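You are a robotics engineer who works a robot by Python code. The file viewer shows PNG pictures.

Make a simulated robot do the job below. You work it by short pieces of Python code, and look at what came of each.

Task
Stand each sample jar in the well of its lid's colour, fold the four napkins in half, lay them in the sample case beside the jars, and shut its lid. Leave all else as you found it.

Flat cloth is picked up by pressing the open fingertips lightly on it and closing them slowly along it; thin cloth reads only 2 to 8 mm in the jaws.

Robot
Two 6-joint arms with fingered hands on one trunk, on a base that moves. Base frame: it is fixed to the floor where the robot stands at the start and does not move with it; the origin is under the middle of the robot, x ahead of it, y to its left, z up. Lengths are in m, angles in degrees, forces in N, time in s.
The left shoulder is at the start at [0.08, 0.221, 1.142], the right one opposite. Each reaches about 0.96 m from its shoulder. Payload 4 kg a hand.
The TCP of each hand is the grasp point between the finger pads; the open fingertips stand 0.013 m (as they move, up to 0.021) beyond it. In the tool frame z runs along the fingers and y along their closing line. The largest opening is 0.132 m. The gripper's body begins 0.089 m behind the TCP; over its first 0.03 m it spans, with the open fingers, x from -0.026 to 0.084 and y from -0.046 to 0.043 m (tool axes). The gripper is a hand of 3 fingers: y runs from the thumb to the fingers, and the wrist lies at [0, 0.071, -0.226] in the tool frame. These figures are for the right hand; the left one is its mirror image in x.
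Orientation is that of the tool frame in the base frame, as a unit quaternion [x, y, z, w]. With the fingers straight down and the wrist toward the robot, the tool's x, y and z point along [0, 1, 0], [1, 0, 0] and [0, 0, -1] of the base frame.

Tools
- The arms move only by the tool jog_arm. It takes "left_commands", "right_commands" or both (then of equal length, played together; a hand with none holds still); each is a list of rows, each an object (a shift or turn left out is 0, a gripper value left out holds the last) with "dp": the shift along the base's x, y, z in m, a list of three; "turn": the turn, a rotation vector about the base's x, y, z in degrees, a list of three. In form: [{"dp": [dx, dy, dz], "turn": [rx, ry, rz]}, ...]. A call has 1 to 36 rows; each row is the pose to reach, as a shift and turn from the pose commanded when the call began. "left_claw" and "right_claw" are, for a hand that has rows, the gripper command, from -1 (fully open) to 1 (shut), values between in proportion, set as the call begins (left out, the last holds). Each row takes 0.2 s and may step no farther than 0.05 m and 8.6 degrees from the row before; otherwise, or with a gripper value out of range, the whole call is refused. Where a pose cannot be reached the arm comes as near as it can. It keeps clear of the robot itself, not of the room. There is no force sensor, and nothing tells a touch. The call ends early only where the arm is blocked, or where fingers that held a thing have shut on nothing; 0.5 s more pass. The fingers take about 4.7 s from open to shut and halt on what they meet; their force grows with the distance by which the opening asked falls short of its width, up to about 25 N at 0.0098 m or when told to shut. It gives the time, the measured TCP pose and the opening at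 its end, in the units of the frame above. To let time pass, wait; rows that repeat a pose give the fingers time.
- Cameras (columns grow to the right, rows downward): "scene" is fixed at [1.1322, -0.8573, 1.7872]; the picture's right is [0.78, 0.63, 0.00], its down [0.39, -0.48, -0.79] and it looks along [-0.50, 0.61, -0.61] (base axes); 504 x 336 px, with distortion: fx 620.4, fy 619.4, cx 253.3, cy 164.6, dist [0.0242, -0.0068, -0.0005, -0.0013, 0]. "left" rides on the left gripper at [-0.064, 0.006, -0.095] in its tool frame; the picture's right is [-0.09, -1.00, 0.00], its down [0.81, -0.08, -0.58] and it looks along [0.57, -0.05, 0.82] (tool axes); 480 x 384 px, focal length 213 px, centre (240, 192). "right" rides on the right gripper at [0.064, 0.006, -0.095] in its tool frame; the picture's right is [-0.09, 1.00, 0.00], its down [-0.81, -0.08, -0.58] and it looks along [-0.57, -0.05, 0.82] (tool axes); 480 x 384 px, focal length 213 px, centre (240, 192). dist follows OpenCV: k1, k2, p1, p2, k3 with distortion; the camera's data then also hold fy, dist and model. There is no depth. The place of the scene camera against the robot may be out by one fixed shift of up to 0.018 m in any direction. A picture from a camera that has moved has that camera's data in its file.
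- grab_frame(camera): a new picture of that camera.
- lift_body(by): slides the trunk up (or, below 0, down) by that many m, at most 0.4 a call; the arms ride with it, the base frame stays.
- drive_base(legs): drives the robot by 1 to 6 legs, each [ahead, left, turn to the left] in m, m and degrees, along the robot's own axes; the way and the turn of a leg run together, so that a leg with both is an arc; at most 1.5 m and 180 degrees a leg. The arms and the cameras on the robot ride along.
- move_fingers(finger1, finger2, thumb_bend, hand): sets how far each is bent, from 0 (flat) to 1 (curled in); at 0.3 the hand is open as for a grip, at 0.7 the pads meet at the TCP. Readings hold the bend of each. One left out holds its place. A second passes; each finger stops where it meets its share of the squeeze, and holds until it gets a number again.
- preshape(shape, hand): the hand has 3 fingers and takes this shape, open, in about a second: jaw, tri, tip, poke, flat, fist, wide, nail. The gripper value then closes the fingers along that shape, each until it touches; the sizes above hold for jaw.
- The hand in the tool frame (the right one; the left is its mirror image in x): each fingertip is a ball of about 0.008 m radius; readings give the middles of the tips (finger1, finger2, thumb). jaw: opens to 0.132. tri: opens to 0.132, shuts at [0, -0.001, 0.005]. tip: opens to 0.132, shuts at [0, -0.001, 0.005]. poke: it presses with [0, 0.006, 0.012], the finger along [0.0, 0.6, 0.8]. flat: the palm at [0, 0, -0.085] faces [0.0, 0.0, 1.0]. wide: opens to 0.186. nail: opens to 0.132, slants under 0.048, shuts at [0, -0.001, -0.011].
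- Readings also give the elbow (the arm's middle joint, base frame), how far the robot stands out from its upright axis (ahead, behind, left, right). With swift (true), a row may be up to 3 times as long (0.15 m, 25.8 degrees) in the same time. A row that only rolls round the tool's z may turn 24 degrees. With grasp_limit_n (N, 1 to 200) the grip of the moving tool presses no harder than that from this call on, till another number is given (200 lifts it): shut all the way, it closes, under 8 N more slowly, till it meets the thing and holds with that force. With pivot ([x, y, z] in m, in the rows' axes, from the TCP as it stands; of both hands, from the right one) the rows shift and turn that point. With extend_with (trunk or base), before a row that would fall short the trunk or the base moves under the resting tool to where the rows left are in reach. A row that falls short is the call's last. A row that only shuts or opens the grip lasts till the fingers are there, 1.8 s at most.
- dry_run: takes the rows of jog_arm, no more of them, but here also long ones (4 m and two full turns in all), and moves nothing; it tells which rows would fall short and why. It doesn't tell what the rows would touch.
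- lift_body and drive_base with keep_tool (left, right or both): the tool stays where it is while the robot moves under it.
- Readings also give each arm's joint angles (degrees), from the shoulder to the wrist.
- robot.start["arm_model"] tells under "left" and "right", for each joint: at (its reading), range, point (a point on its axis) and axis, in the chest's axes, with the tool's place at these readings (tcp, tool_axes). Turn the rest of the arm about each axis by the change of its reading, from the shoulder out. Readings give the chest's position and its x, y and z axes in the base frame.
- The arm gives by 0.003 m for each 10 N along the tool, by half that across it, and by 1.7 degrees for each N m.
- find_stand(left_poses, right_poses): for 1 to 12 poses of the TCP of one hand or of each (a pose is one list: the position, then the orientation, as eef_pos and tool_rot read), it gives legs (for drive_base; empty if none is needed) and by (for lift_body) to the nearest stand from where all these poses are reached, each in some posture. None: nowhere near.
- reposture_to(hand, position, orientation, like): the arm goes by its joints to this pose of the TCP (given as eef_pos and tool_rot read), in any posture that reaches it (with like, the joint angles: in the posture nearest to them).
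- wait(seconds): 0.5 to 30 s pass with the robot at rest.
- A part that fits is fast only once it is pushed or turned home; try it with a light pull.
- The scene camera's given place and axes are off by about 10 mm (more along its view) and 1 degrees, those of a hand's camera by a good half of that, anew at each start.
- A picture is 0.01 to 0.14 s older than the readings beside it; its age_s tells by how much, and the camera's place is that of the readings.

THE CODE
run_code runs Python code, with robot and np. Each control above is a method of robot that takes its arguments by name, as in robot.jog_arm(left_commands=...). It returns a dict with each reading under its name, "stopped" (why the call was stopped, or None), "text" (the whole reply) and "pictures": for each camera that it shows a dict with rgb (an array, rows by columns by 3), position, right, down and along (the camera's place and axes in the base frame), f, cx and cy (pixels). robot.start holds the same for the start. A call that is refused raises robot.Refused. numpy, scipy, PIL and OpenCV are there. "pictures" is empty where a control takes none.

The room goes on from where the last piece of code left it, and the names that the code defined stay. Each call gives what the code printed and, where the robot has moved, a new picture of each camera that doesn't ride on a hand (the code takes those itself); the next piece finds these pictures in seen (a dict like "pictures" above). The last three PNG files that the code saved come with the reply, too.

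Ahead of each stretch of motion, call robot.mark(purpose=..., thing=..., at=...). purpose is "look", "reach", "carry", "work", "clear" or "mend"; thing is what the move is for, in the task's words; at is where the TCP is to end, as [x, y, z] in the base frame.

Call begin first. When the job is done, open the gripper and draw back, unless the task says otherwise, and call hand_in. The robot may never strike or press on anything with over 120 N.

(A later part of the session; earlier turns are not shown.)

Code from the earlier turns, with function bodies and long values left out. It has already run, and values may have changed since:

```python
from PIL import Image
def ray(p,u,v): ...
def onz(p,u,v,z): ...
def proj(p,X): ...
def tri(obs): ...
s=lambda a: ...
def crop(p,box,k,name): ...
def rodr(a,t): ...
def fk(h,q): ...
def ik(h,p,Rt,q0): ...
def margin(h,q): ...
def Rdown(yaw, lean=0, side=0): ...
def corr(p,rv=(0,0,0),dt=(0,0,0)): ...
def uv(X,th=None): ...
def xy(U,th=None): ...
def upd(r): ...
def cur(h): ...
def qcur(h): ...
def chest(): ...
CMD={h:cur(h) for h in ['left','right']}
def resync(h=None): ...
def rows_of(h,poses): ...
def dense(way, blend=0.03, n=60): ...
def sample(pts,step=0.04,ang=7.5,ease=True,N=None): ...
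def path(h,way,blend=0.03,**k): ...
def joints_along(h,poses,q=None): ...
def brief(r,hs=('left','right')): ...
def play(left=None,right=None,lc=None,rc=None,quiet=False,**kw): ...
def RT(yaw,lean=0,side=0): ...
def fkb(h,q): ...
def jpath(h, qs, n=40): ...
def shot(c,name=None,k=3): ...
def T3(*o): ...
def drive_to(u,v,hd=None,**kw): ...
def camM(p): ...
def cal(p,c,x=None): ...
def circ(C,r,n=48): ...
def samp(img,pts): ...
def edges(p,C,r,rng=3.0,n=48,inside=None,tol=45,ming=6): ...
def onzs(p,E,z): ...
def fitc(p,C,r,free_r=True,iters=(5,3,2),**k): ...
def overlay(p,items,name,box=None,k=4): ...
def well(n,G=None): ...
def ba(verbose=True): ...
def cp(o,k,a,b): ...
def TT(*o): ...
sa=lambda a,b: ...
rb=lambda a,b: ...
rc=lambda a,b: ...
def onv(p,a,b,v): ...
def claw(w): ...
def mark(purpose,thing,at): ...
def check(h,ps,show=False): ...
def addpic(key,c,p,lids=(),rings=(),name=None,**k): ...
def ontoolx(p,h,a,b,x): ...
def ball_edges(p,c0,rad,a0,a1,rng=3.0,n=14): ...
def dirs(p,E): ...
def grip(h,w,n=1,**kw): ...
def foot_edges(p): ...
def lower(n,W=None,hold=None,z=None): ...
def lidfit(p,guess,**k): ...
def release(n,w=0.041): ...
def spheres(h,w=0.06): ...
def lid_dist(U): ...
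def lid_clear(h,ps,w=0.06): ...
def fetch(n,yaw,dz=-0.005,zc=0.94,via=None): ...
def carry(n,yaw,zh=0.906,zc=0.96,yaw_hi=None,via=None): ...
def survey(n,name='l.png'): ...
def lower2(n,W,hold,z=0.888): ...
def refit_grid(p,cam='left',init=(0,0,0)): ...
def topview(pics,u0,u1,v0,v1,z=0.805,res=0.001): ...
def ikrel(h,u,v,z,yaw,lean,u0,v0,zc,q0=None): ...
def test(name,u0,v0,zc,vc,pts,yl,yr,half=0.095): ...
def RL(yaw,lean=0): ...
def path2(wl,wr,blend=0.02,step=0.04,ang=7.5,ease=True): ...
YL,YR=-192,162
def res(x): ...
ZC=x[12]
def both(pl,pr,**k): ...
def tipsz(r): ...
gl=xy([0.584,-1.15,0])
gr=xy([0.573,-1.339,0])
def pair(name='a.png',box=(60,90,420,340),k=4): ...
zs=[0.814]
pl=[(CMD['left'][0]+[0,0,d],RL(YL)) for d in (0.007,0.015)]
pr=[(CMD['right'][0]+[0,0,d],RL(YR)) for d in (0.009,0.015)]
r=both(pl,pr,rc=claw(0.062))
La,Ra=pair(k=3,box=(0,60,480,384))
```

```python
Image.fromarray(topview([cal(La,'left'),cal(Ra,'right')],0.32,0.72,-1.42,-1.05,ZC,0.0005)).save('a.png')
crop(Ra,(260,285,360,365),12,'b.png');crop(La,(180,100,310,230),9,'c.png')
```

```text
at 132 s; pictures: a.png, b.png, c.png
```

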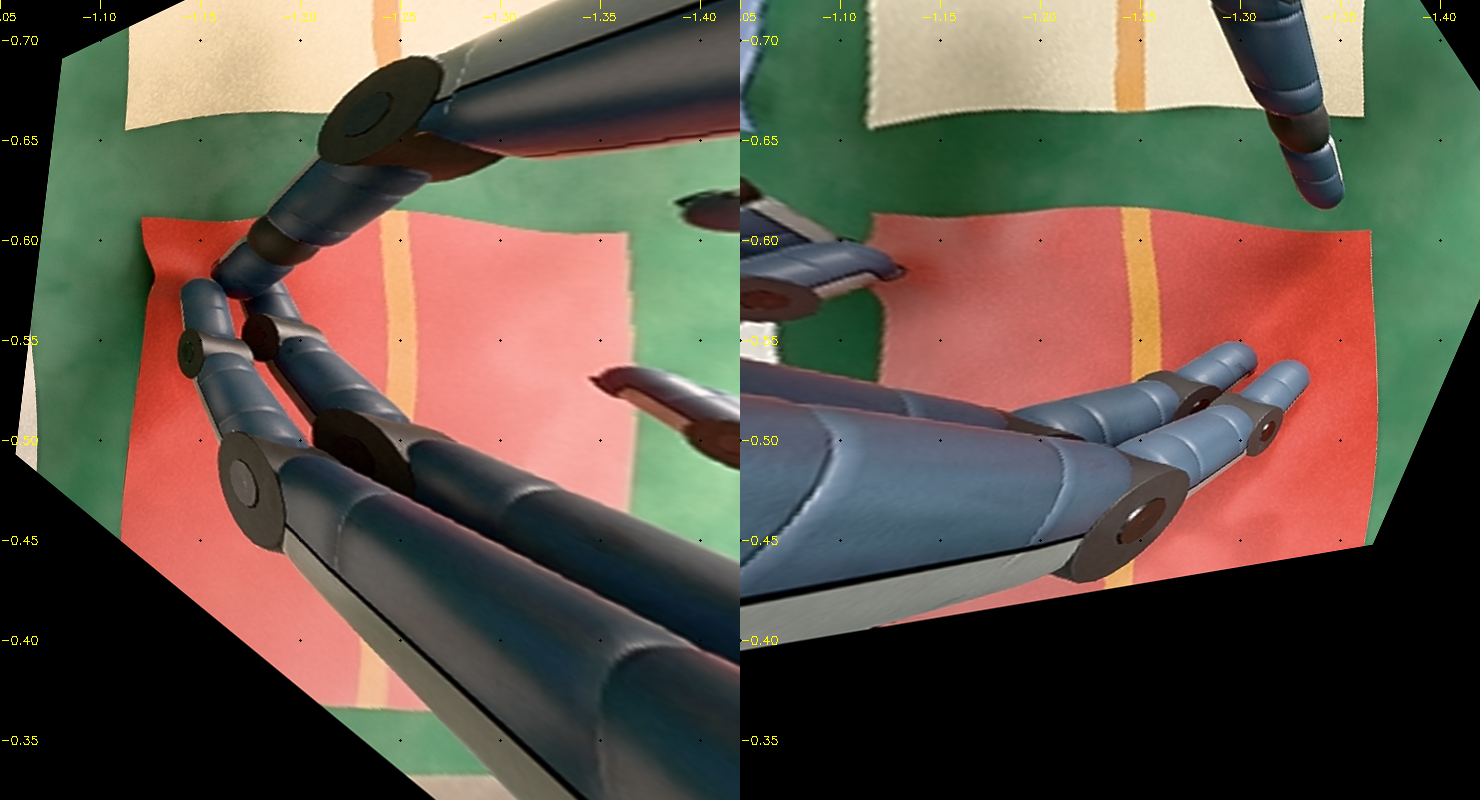

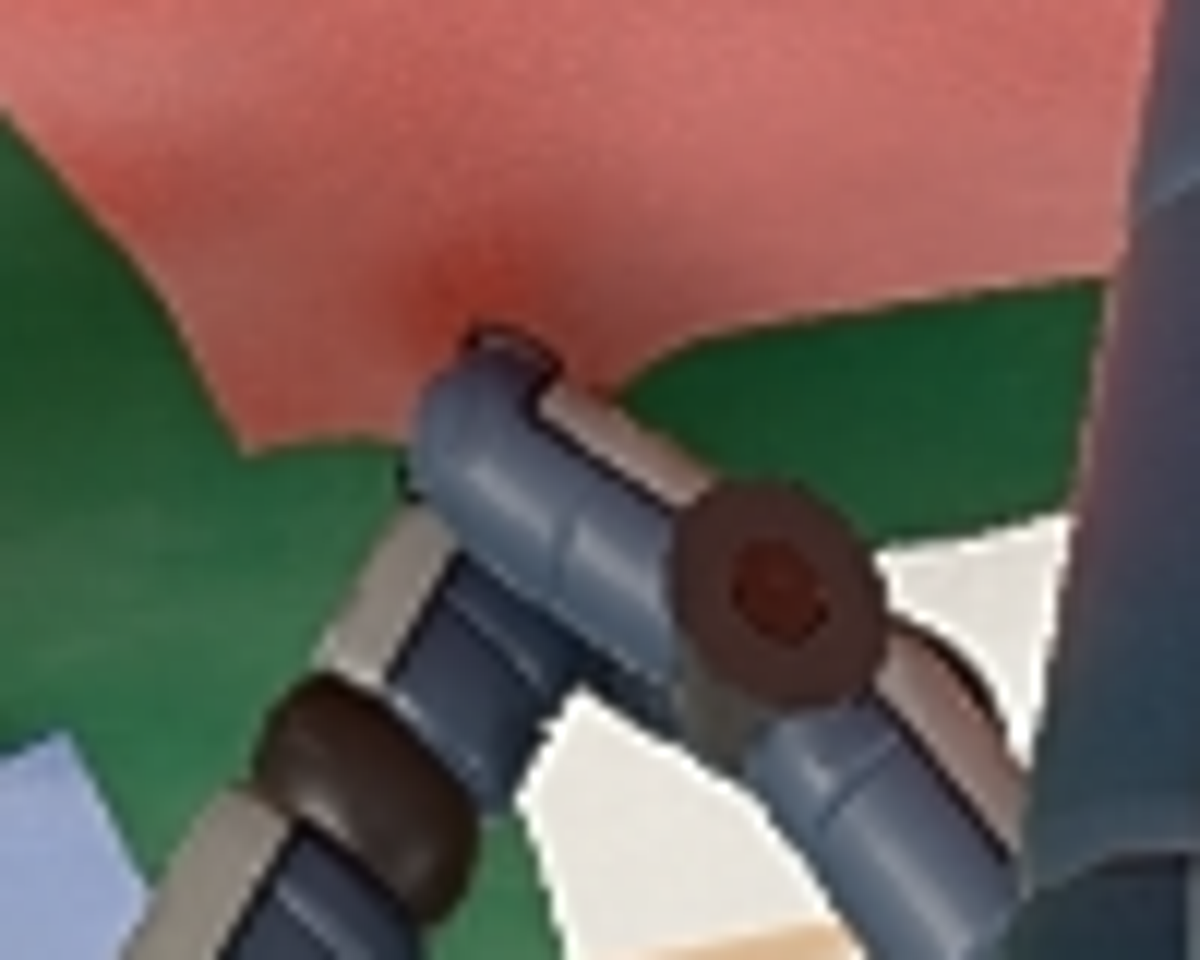

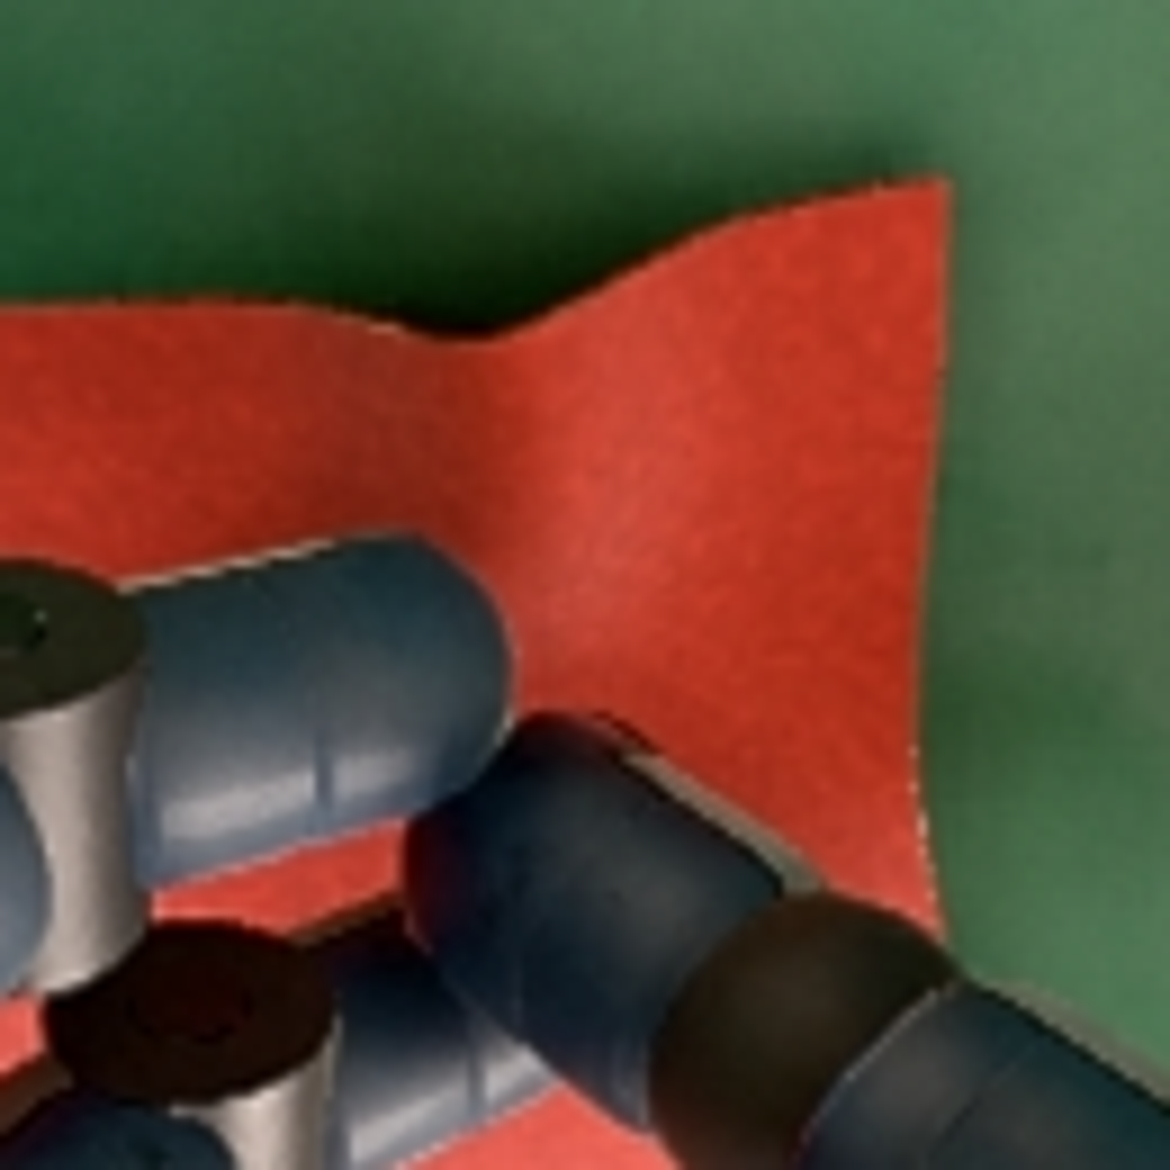

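```python
YL,YR=-186,166
gl=xy([0.487,-1.165,0]);gr=xy([0.479,-1.313,0])
pl,pr=path2([(gl+xy([0.05,0,0.845]),RL(YL)),(gl+[0,0,0.838],RL(YL)),(gl+[0,0,0.826],RL(YL))],[(gr+xy([0.05,0,0.845]),RL(YR)),(gr+[0,0,0.838],RL(YR)),(gr+[0,0,0.826],RL(YR))],blend=0.01,step=0.009)
zs=[0.820,0.815,0.8125,0.8118]
pl+=[(gl+[0,0,z],RL(YL)) for z in zs];pr+=[(gr+[0,0,z],RL(YR)) for z in zs]
check('left',pl);check('right',pr)
mark('reach','red napkin',pl[-1][0])
r=both(pl,pr,lc=claw(0.09),rc=claw(0.09));tipsz(r)
La,Ra=pair(k=3,box=(0,60,480,384))
```

```text
left rows 18 ik err 0.0000 margin 13 last q [ -37.   14.    0.   84.  -21.  -64. -146.] elbow zmin 1.028
right rows 18 ik err 0.0000 margin 9 last q [  -3.   -2.    0.  103.  -12.  -63. -161.] elbow zmin 1.006
t 136.0 stopped None base [0.3252, -1.0448, 19.9] chest [0.3291, -1.0452, 1.382]
  left uv [ 0.4875 -1.1647  0.8138] w 0.0893 q [-37.3, 14.4, 0.0, 83.9, -21.2, -64.3, -146.0] err [0.0003 0.0004 0.002 ] 0.4
  right uv [ 0.4796 -1.3131  0.8143] w 0.0896 q [-2.4, -1.7, 0.0, 103.9, -12.0, -63.9, -161.5] err [0.0006 0.0001 0.0025] 0.2
   left cmd z 0.8118 meas z 0.8138 w 0.0893 bend [0.43, 0.42, 0.43] tips [[-0.0113, 0.0538, 0.0051], [0.012, 0.0544, 0.0044], [-0.0001, -0.053, 0.0037]]
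   right cmd z 0.8118 meas z 0.8143 w 0.0896 bend [0.43, 0.43, 0.43] tips [[0.0121, 0.0529, 0.0047], [-0.0117, 0.0534, 0.0054], [0.0004, -0.0536, 0.0041]]
at 136 s; pictures: scene, a.png
```

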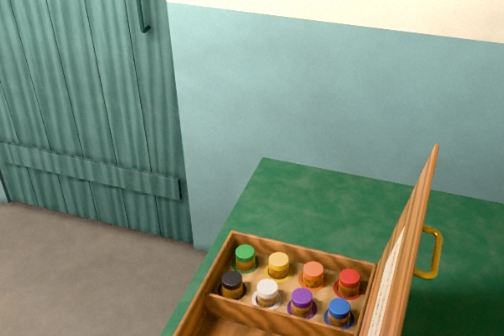

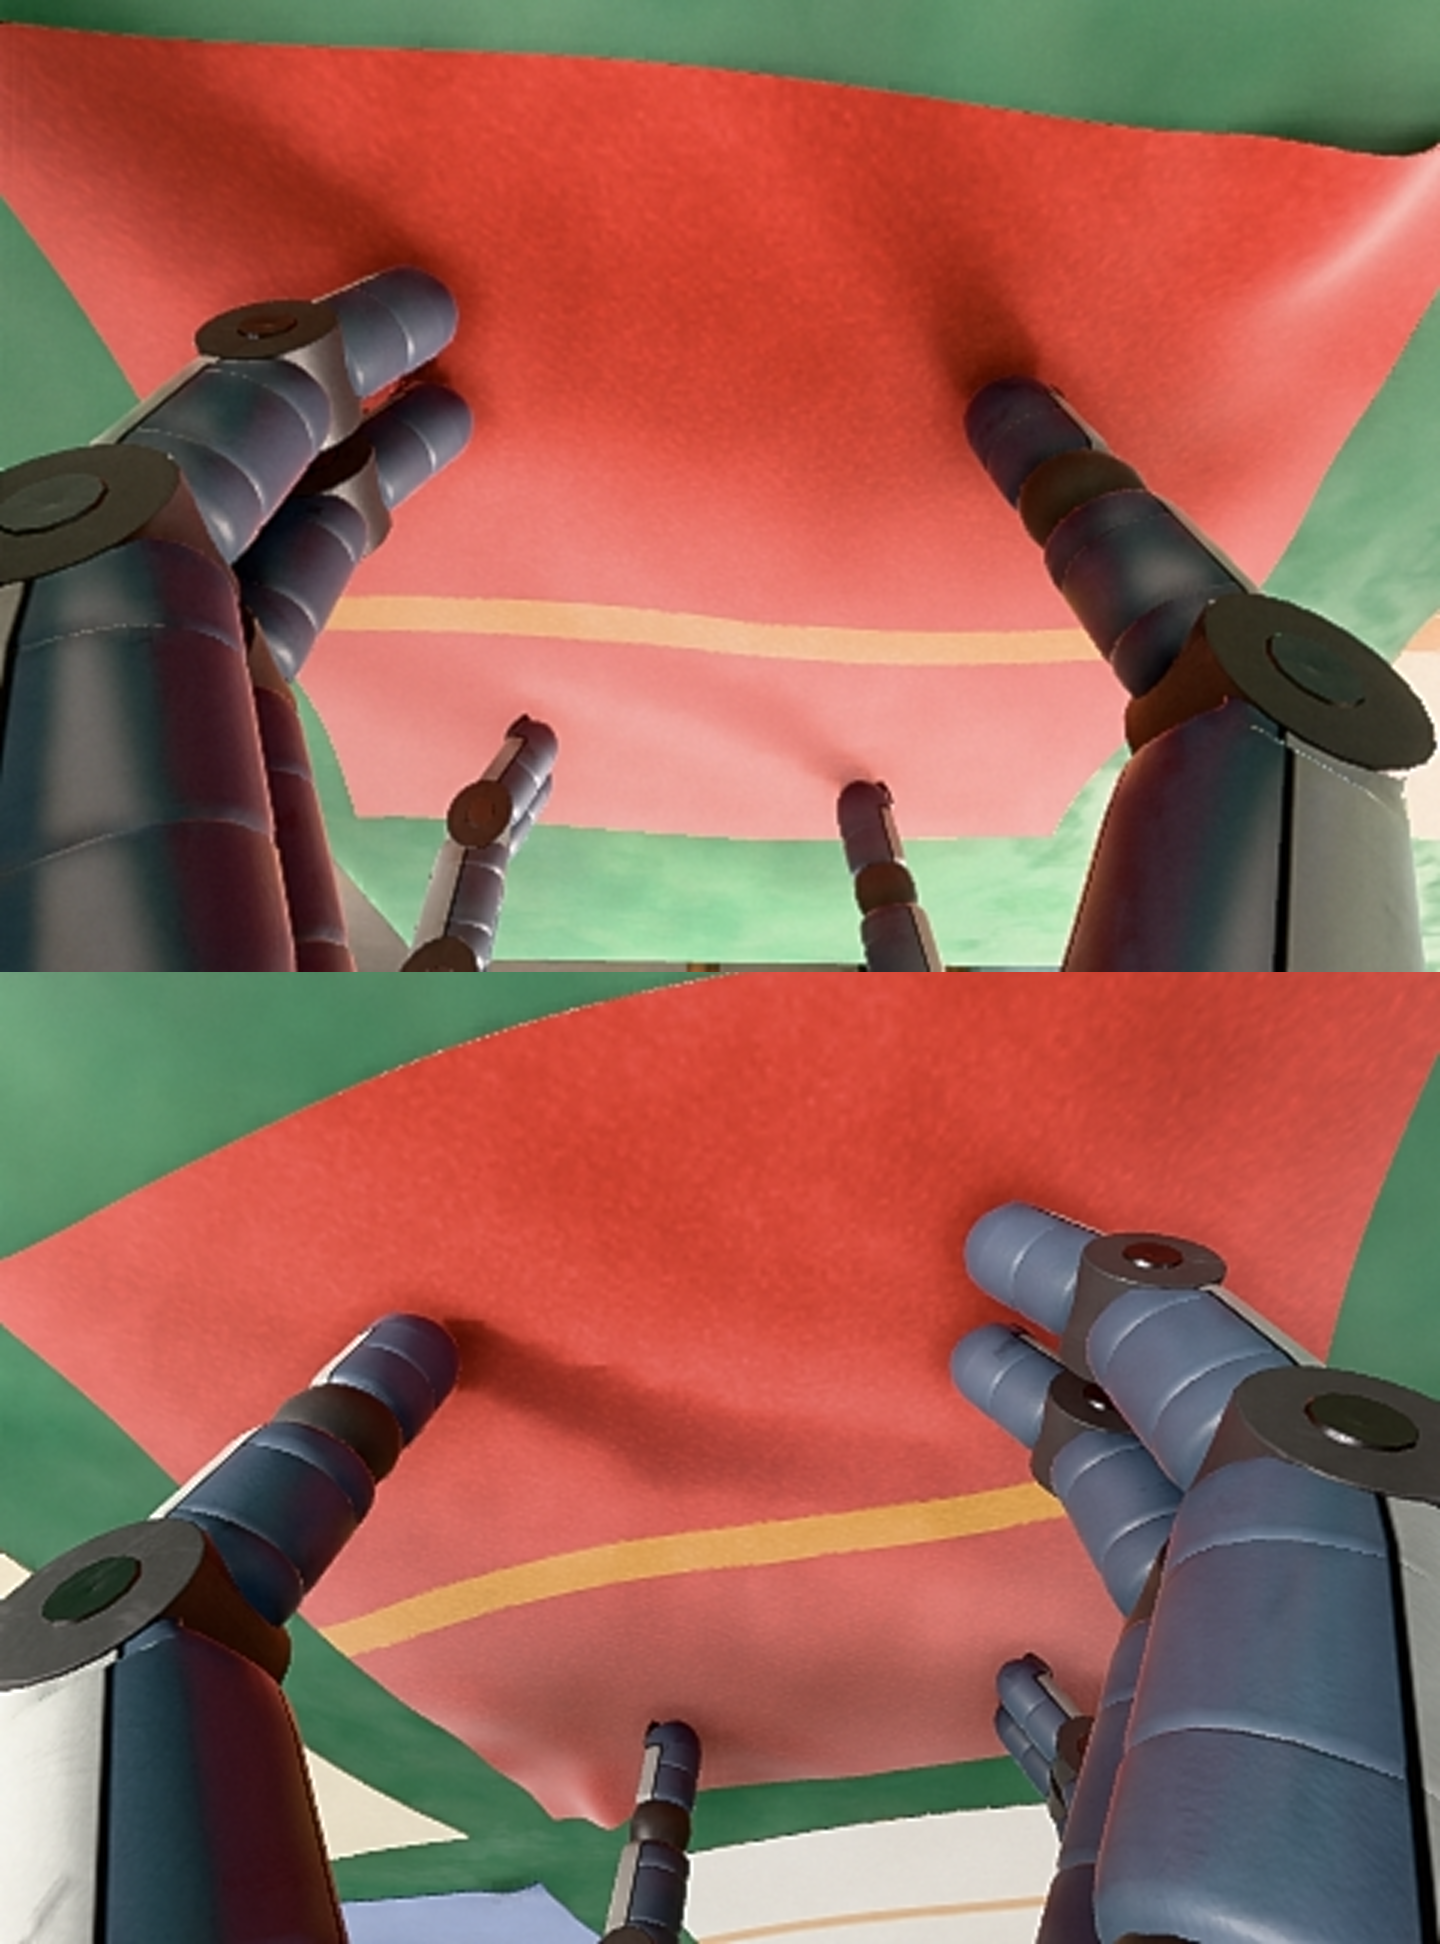

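```python
mark('work','red napkin',CMD['left'][0])
r=both([CMD['left']],[CMD['right']],lc=claw(0.04),rc=claw(0.04),grasp_limit_n=20);tipsz(r)
La,Ra=pair(k=3,box=(0,60,480,384))
```

```text
t 138.0 stopped None base [0.3252, -1.0448, 19.9] chest [0.3292, -1.045, 1.3819]
  left uv [ 0.4871 -1.1645  0.8134] w 0.0254 q [-37.4, 14.2, 0.0, 84.1, -21.4, -64.1, -145.8] err [-0.0001  0.0005  0.0016] 0.2
  right uv [ 0.4791 -1.3129  0.8132] w 0.0248 q [-2.5, -1.9, 0.0, 103.9, -12.2, -63.6, -161.2] err [0.0001 0.0001 0.0014] 0.1
   left cmd z 0.8118 meas z 0.8134 w 0.0254 bend [0.64, 0.63, 0.64] tips [[-0.0125, 0.0191, 0.0038], [0.0115, 0.0191, 0.004], [-0.0006, -0.015, 0.0014]]
   right cmd z 0.8118 meas z 0.8132 w 0.0248 bend [0.63, 0.66, 0.64] tips [[0.0122, 0.0206, 0.0031], [-0.0122, 0.0143, 0.0034], [-0.0004, -0.0149, 0.0024]]
at 138 s; pictures: scene, a.png
```

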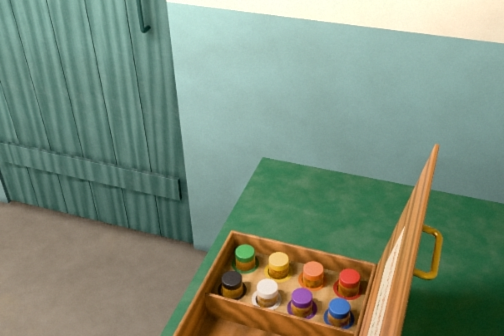

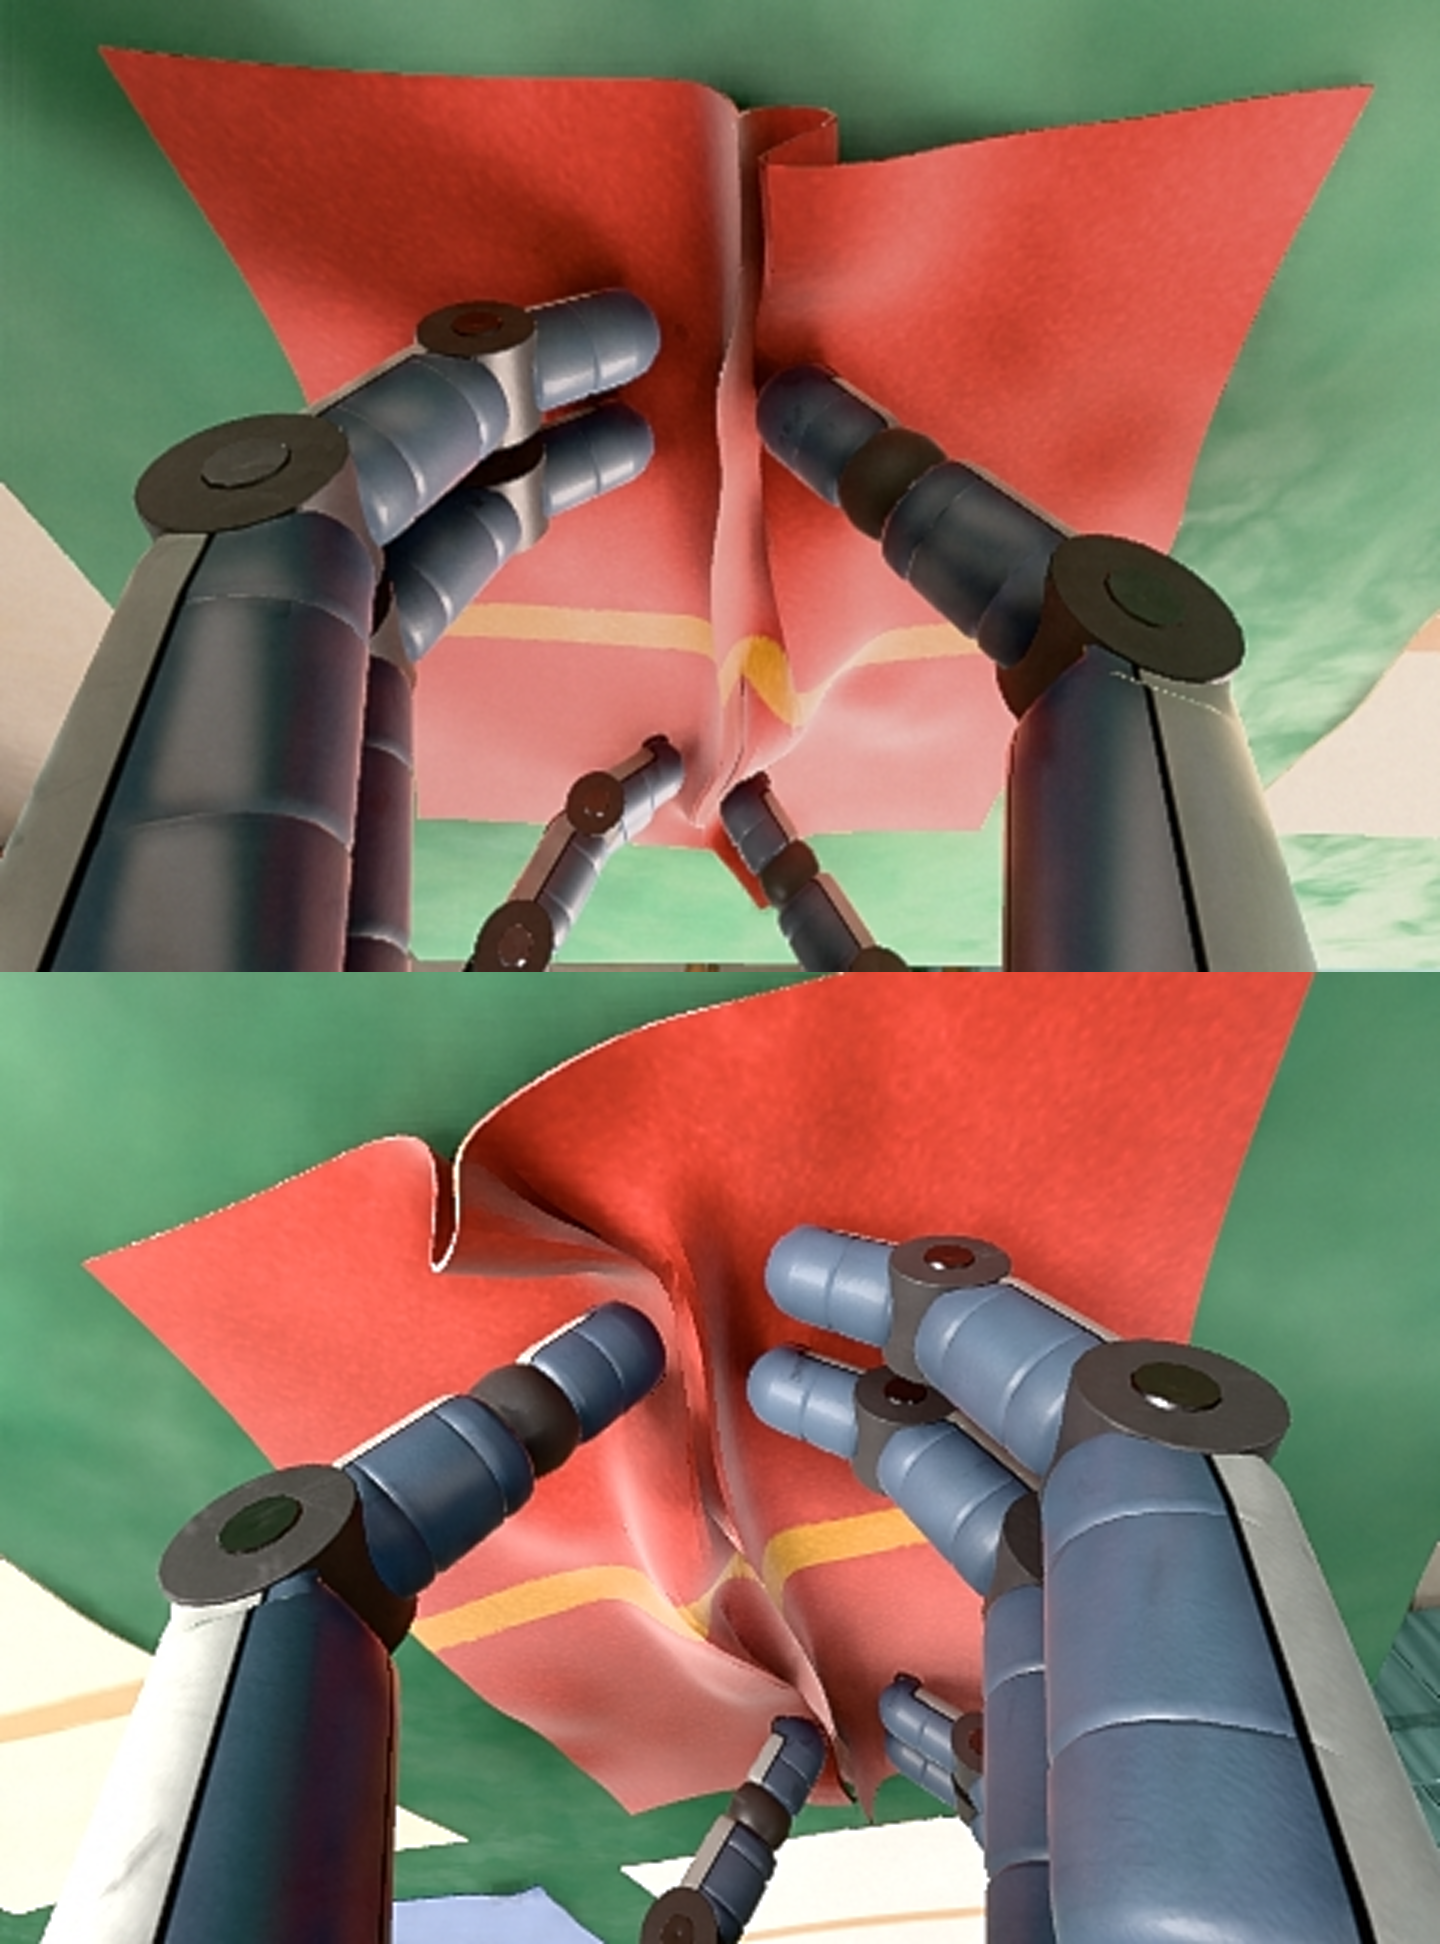

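```python
r=both([CMD['left']],[CMD['right']],lc=1,rc=1);tipsz(r)
zs=[0.818,0.828,0.842,0.855,0.86]
r=both([(gl+[0,0,z],RL(YL)) for z in zs],[(gr+[0,0,z],RL(YR)) for z in zs]);tipsz(r)
La,Ra=pair(k=3,box=(0,60,480,384))
```

```text
t 139.9 stopped None base [0.3252, -1.0448, 19.9] chest [0.3294, -1.045, 1.3819]
  left uv [ 0.4875 -1.1642  0.812 ] w 0.0099 q [-37.4, 14.2, 0.0, 83.9, -21.5, -63.9, -145.8] err [0.0002 0.0009 0.0002] 0.2
  right uv [ 0.4791 -1.3127  0.8129] w 0.0084 q [-2.4, -2.0, 0.0, 103.9, -12.2, -63.5, -161.2] err [-0.      0.0003  0.0011] 0.1
   left cmd z 0.8118 meas z 0.8120 w 0.0099 bend [0.71, 0.71, 0.81] tips [[-0.012, 0.0081, 0.0024], [0.0121, 0.0081, 0.0023], [-0.0002, -0.0031, -0.0013]]
   right cmd z 0.8118 meas z 0.8129 w 0.0084 bend [0.71, 0.71, 0.79] tips [[0.012, 0.0083, 0.0034], [-0.0125, 0.0083, 0.0027], [-0.0003, -0.0035, 0.0]]
t 141.4 stopped None base [0.3252, -1.0448, 19.9] chest [0.33, -1.045, 1.3819]
  left uv [ 0.4869 -1.1644  0.8598] w 0.0096 q [-37.5, 14.8, 0.0, 91.1, -20.4, -71.2, -148.7] err [-0.0003  0.0005 -0.0002] 0.2
  right uv [ 0.4787 -1.3128  0.8604] w 0.0074 q [-2.5, -0.9, 0.0, 110.8, -11.5, -71.3, -163.0] err [-0.0003  0.0001  0.0004] 0.1
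   left cmd z 0.8600 meas z 0.8598 w 0.0096 bend [0.71, 0.71, 0.81] tips [[-0.012, 0.0081, 0.0024], [0.0121, 0.0081, 0.0023], [-0.0002, -0.0031, -0.0013]]
   right cmd z 0.8600 meas z 0.8604 w 0.0074 bend [0.71, 0.71, 0.78] tips [[0.012, 0.0083, 0.0034], [-0.0125, 0.0083, 0.0027], [0.0, -0.0029, -0.0007]]
at 141 s; pictures: scene, a.png
```

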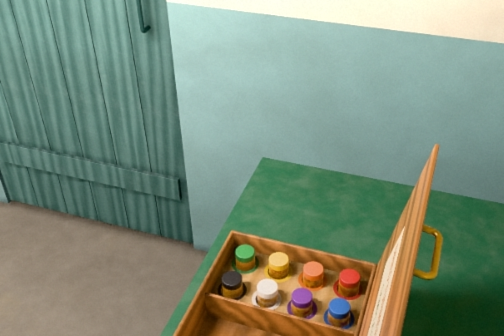

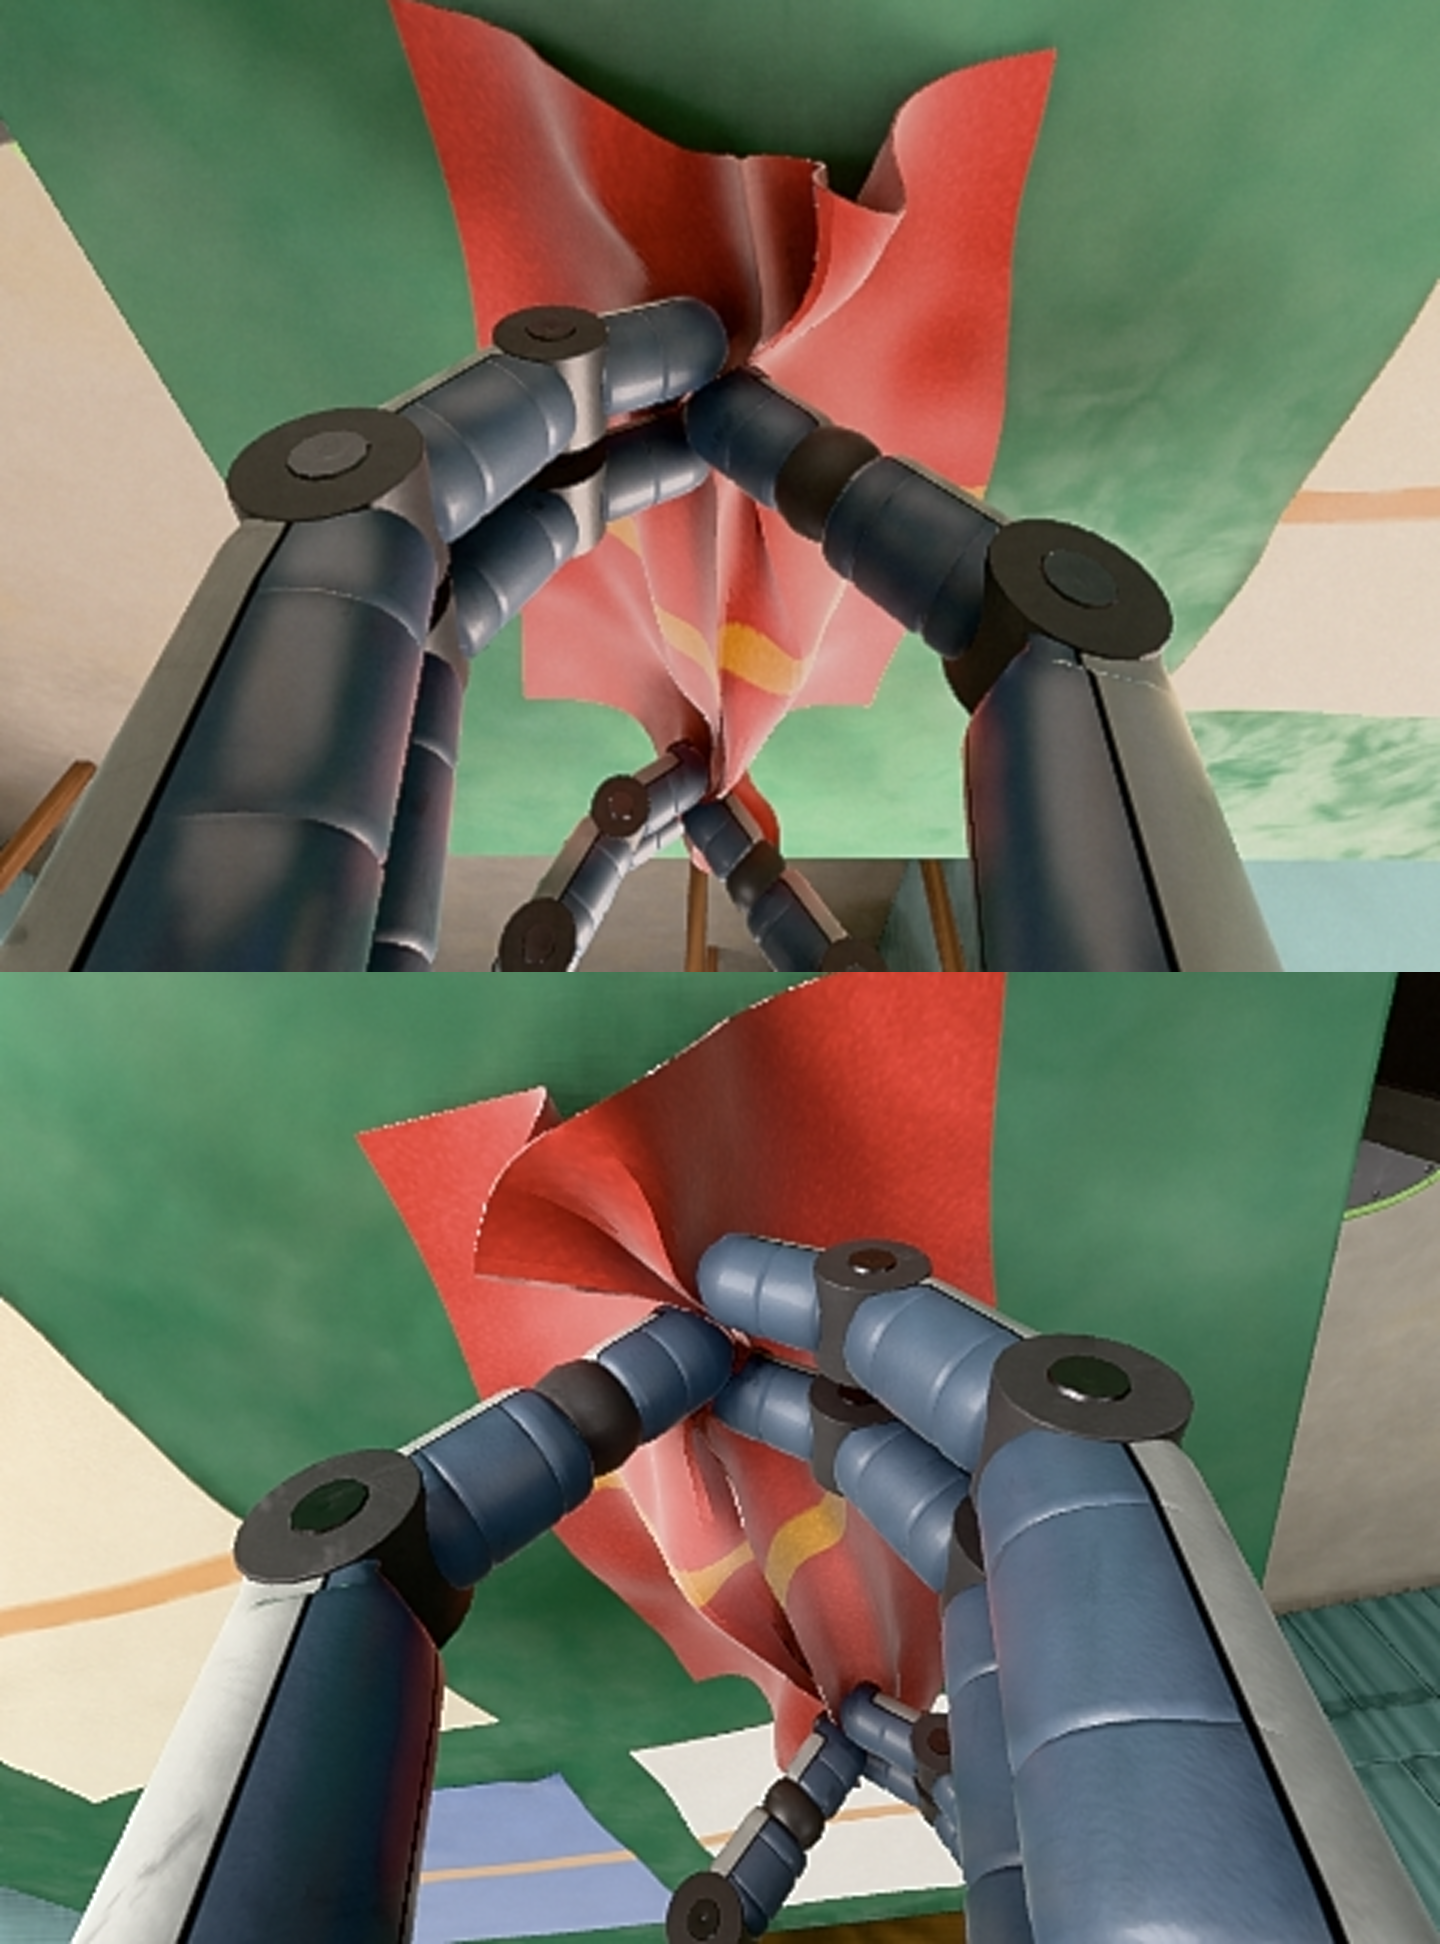

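```python
p=cal(La,'left');q=dict(p);q['position']=p['position']-[0,0,0.8598-0.8134]
print('halfway corners',uv(onz(q,s(100),s(45+180),ZC)),uv(onz(q,s(1374),s(86+180),ZC)),uv(onz(q,s(415),s(820+180),ZC)),uv(onz(q,s(981),s(828+180),ZC)))
print('now',uv(onz(p,s(388),s(180),ZC)),uv(onz(p,s(1056),s(48+180),ZC)),uv(onz(p,s(524),s(697+180),ZC)),uv(onz(p,s(868),s(708+180),ZC)))
```

```text
halfway corners [ 0.3989 -1.1083  0.8043] [ 0.5815 -1.1161  0.8043] [ 0.3738 -1.3526  0.8043] [ 0.5765 -1.3573  0.8043]
now [ 0.4206 -1.1053  0.8043] [ 0.5552 -1.1156  0.8043] [ 0.4008 -1.3527  0.8043] [ 0.545  -1.3609  0.8043]
at 141 s; pictures: none, as the robot has not moved
```

```python
mark('mend','red napkin',gl+[0,0,0.812])
zs=[0.85,0.835,0.822,0.815,0.812]
r=both([(gl+[0,0,z],RL(YL)) for z in zs],[(gr+[0,0,z],RL(YR)) for z in zs],quiet=True)
r=both([CMD['left']]*2,[CMD['right']]*2,lc=claw(0.105),rc=claw(0.105));tipsz(r)
if min(r['left_grip_width'],r['right_grip_width'])<0.095:
    r=upd(robot.wait(seconds=1.6));tipsz(r)
La,Ra=pair(k=3,box=(0,60,480,384))
```

```text
t 144.3 stopped None base [0.3251, -1.0448, 19.9] chest [0.3283, -1.0451, 1.3821]
  left uv [ 0.4867 -1.1642  0.8139] w 0.1029 q [-37.4, 14.3, 0.0, 84.0, -21.3, -64.2, -146.0] err [-0.0006  0.0006  0.0019] 0.2
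  right uv [ 0.4785 -1.3126  0.815 ] w 0.1008 q [-2.5, -1.9, 0.0, 104.1, -12.2, -63.8, -161.3] err [-0.0006  0.0002  0.003 ] 0.1
   left cmd z 0.8120 meas z 0.8139 w 0.1029 bend [0.37, 0.39, 0.4] tips [[-0.0128, 0.0629, 0.0049], [0.0118, 0.0595, 0.0053], [0.0003, -0.0571, 0.0049]]
   right cmd z 0.8120 meas z 0.8150 w 0.1008 bend [0.4, 0.39, 0.41] tips [[0.0122, 0.0571, 0.006], [-0.0118, 0.0592, 0.0063], [-0.0006, -0.0538, 0.0044]]
at 145 s; pictures: scene, a.png
```

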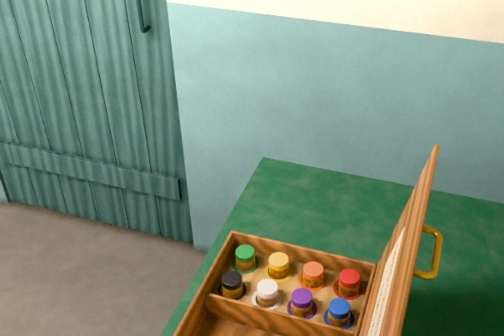

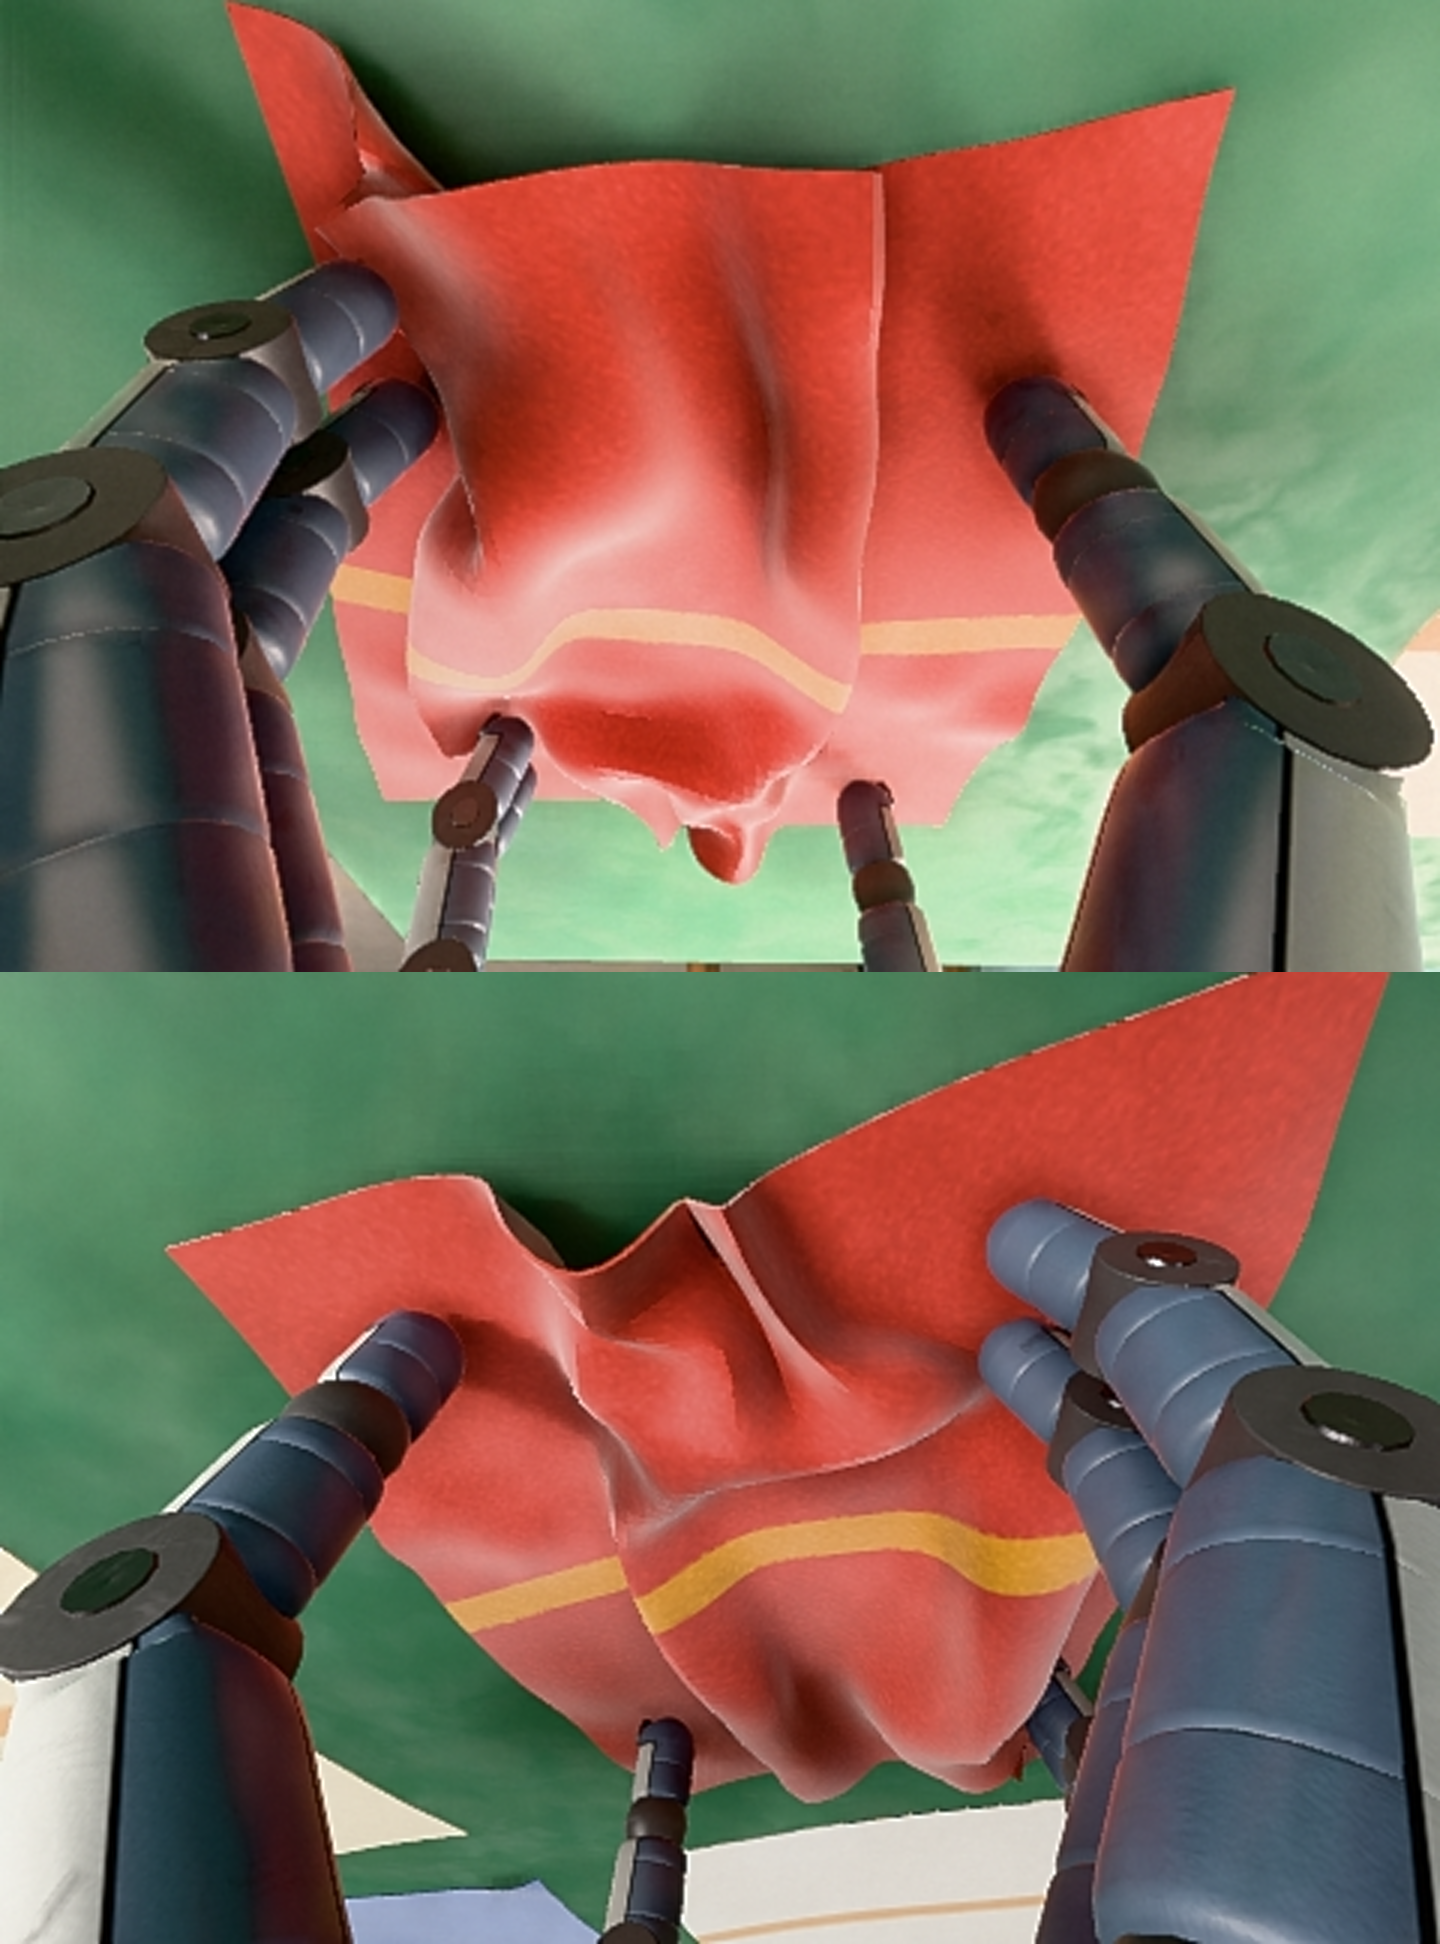

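```python
pl_=cal(La,'left');pr_=cal(Ra,'right')
FL=uv(onz(pl_,s(1234),s(270),ZC));FR=uv(onz(pr_,s(165),s(1248-972+180),ZC));print(FL,FR,uv(onz(pl_,s(226),s(182),ZC)),uv(onz(pl_,s(385),s(980),ZC)))
Image.fromarray(topview([pl_,pr_],0.32,0.72,-1.42,-1.05,ZC,0.0005)).save('b.png')
YL,YR=-180,166
gl=xy([FL[0]-0.028,FL[1]-0.03,0]);gr=xy([FR[0]-0.028,FR[1]+0.033,0])
mark('mend','red napkin',gl+[0,0,0.812])
up=lambda h,d:(CMD[h][0]+[0,0,d],CMD[h][1])
r=both([up('left',0.012),up('left',0.034)],[up('right',0.012),up('right',0.034)],quiet=True)
pl,pr=path2([(gl+[0,0,0.846],RL(YL))],[(gr+[0,0,0.846],RL(YR))],step=0.008)
check('left',pl);check('right',pr)
r=both(pl,pr,lc=claw(0.032),rc=claw(0.032));tipsz(r)
La,Ra=pair(k=3,box=(0,60,480,384))
Image.fromarray(topview([cal(La,'left'),cal(Ra,'right')],0.32,0.72,-1.42,-1.05,ZC,0.0005)).save('b.png')
```

```text
[ 0.5617 -1.1163  0.8043] [ 0.5624 -1.3566  0.8043] [ 0.4183 -1.1032  0.8043] [ 0.3661 -1.3398  0.8043]
left rows 9 ik err 0.0000 margin 24 last q [ -33.   20.    0.   81.  -22.  -67. -145.] elbow zmin 1.030
right rows 9 ik err 0.0000 margin 8 last q [  -1.    7.    0.   98.  -11.  -67. -164.] elbow zmin 1.007
t 147.8 stopped None base [0.3252, -1.0448, 19.9] chest [0.3306, -1.0448, 1.3819]
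  left uv [ 0.5337 -1.1459  0.8451] w 0.0325 q [-33.3, 19.4, 0.0, 82.1, -22.0, -67.8, -145.1] err [-0.0001  0.0004 -0.0009] 0.2
  right uv [ 0.5342 -1.3231  0.8462] w 0.031 q [-0.7, 6.8, 0.0, 99.4, -10.6, -67.4, -164.0] err [-0.0003  0.0004  0.0002] 0.1
   left cmd z 0.8460 meas z 0.8451 w 0.0325 bend [0.6, 0.6, 0.6] tips [[-0.0118, 0.0228, 0.0057], [0.0119, 0.0249, 0.0042], [0.0, -0.0254, 0.0037]]
   right cmd z 0.8460 meas z 0.8462 w 0.031 bend [0.61, 0.6, 0.61] tips [[0.0132, 0.0248, 0.005], [-0.0115, 0.0237, 0.0052], [-0.0005, -0.025, 0.0039]]
at 148 s; pictures: scene, a.png, b.png
```

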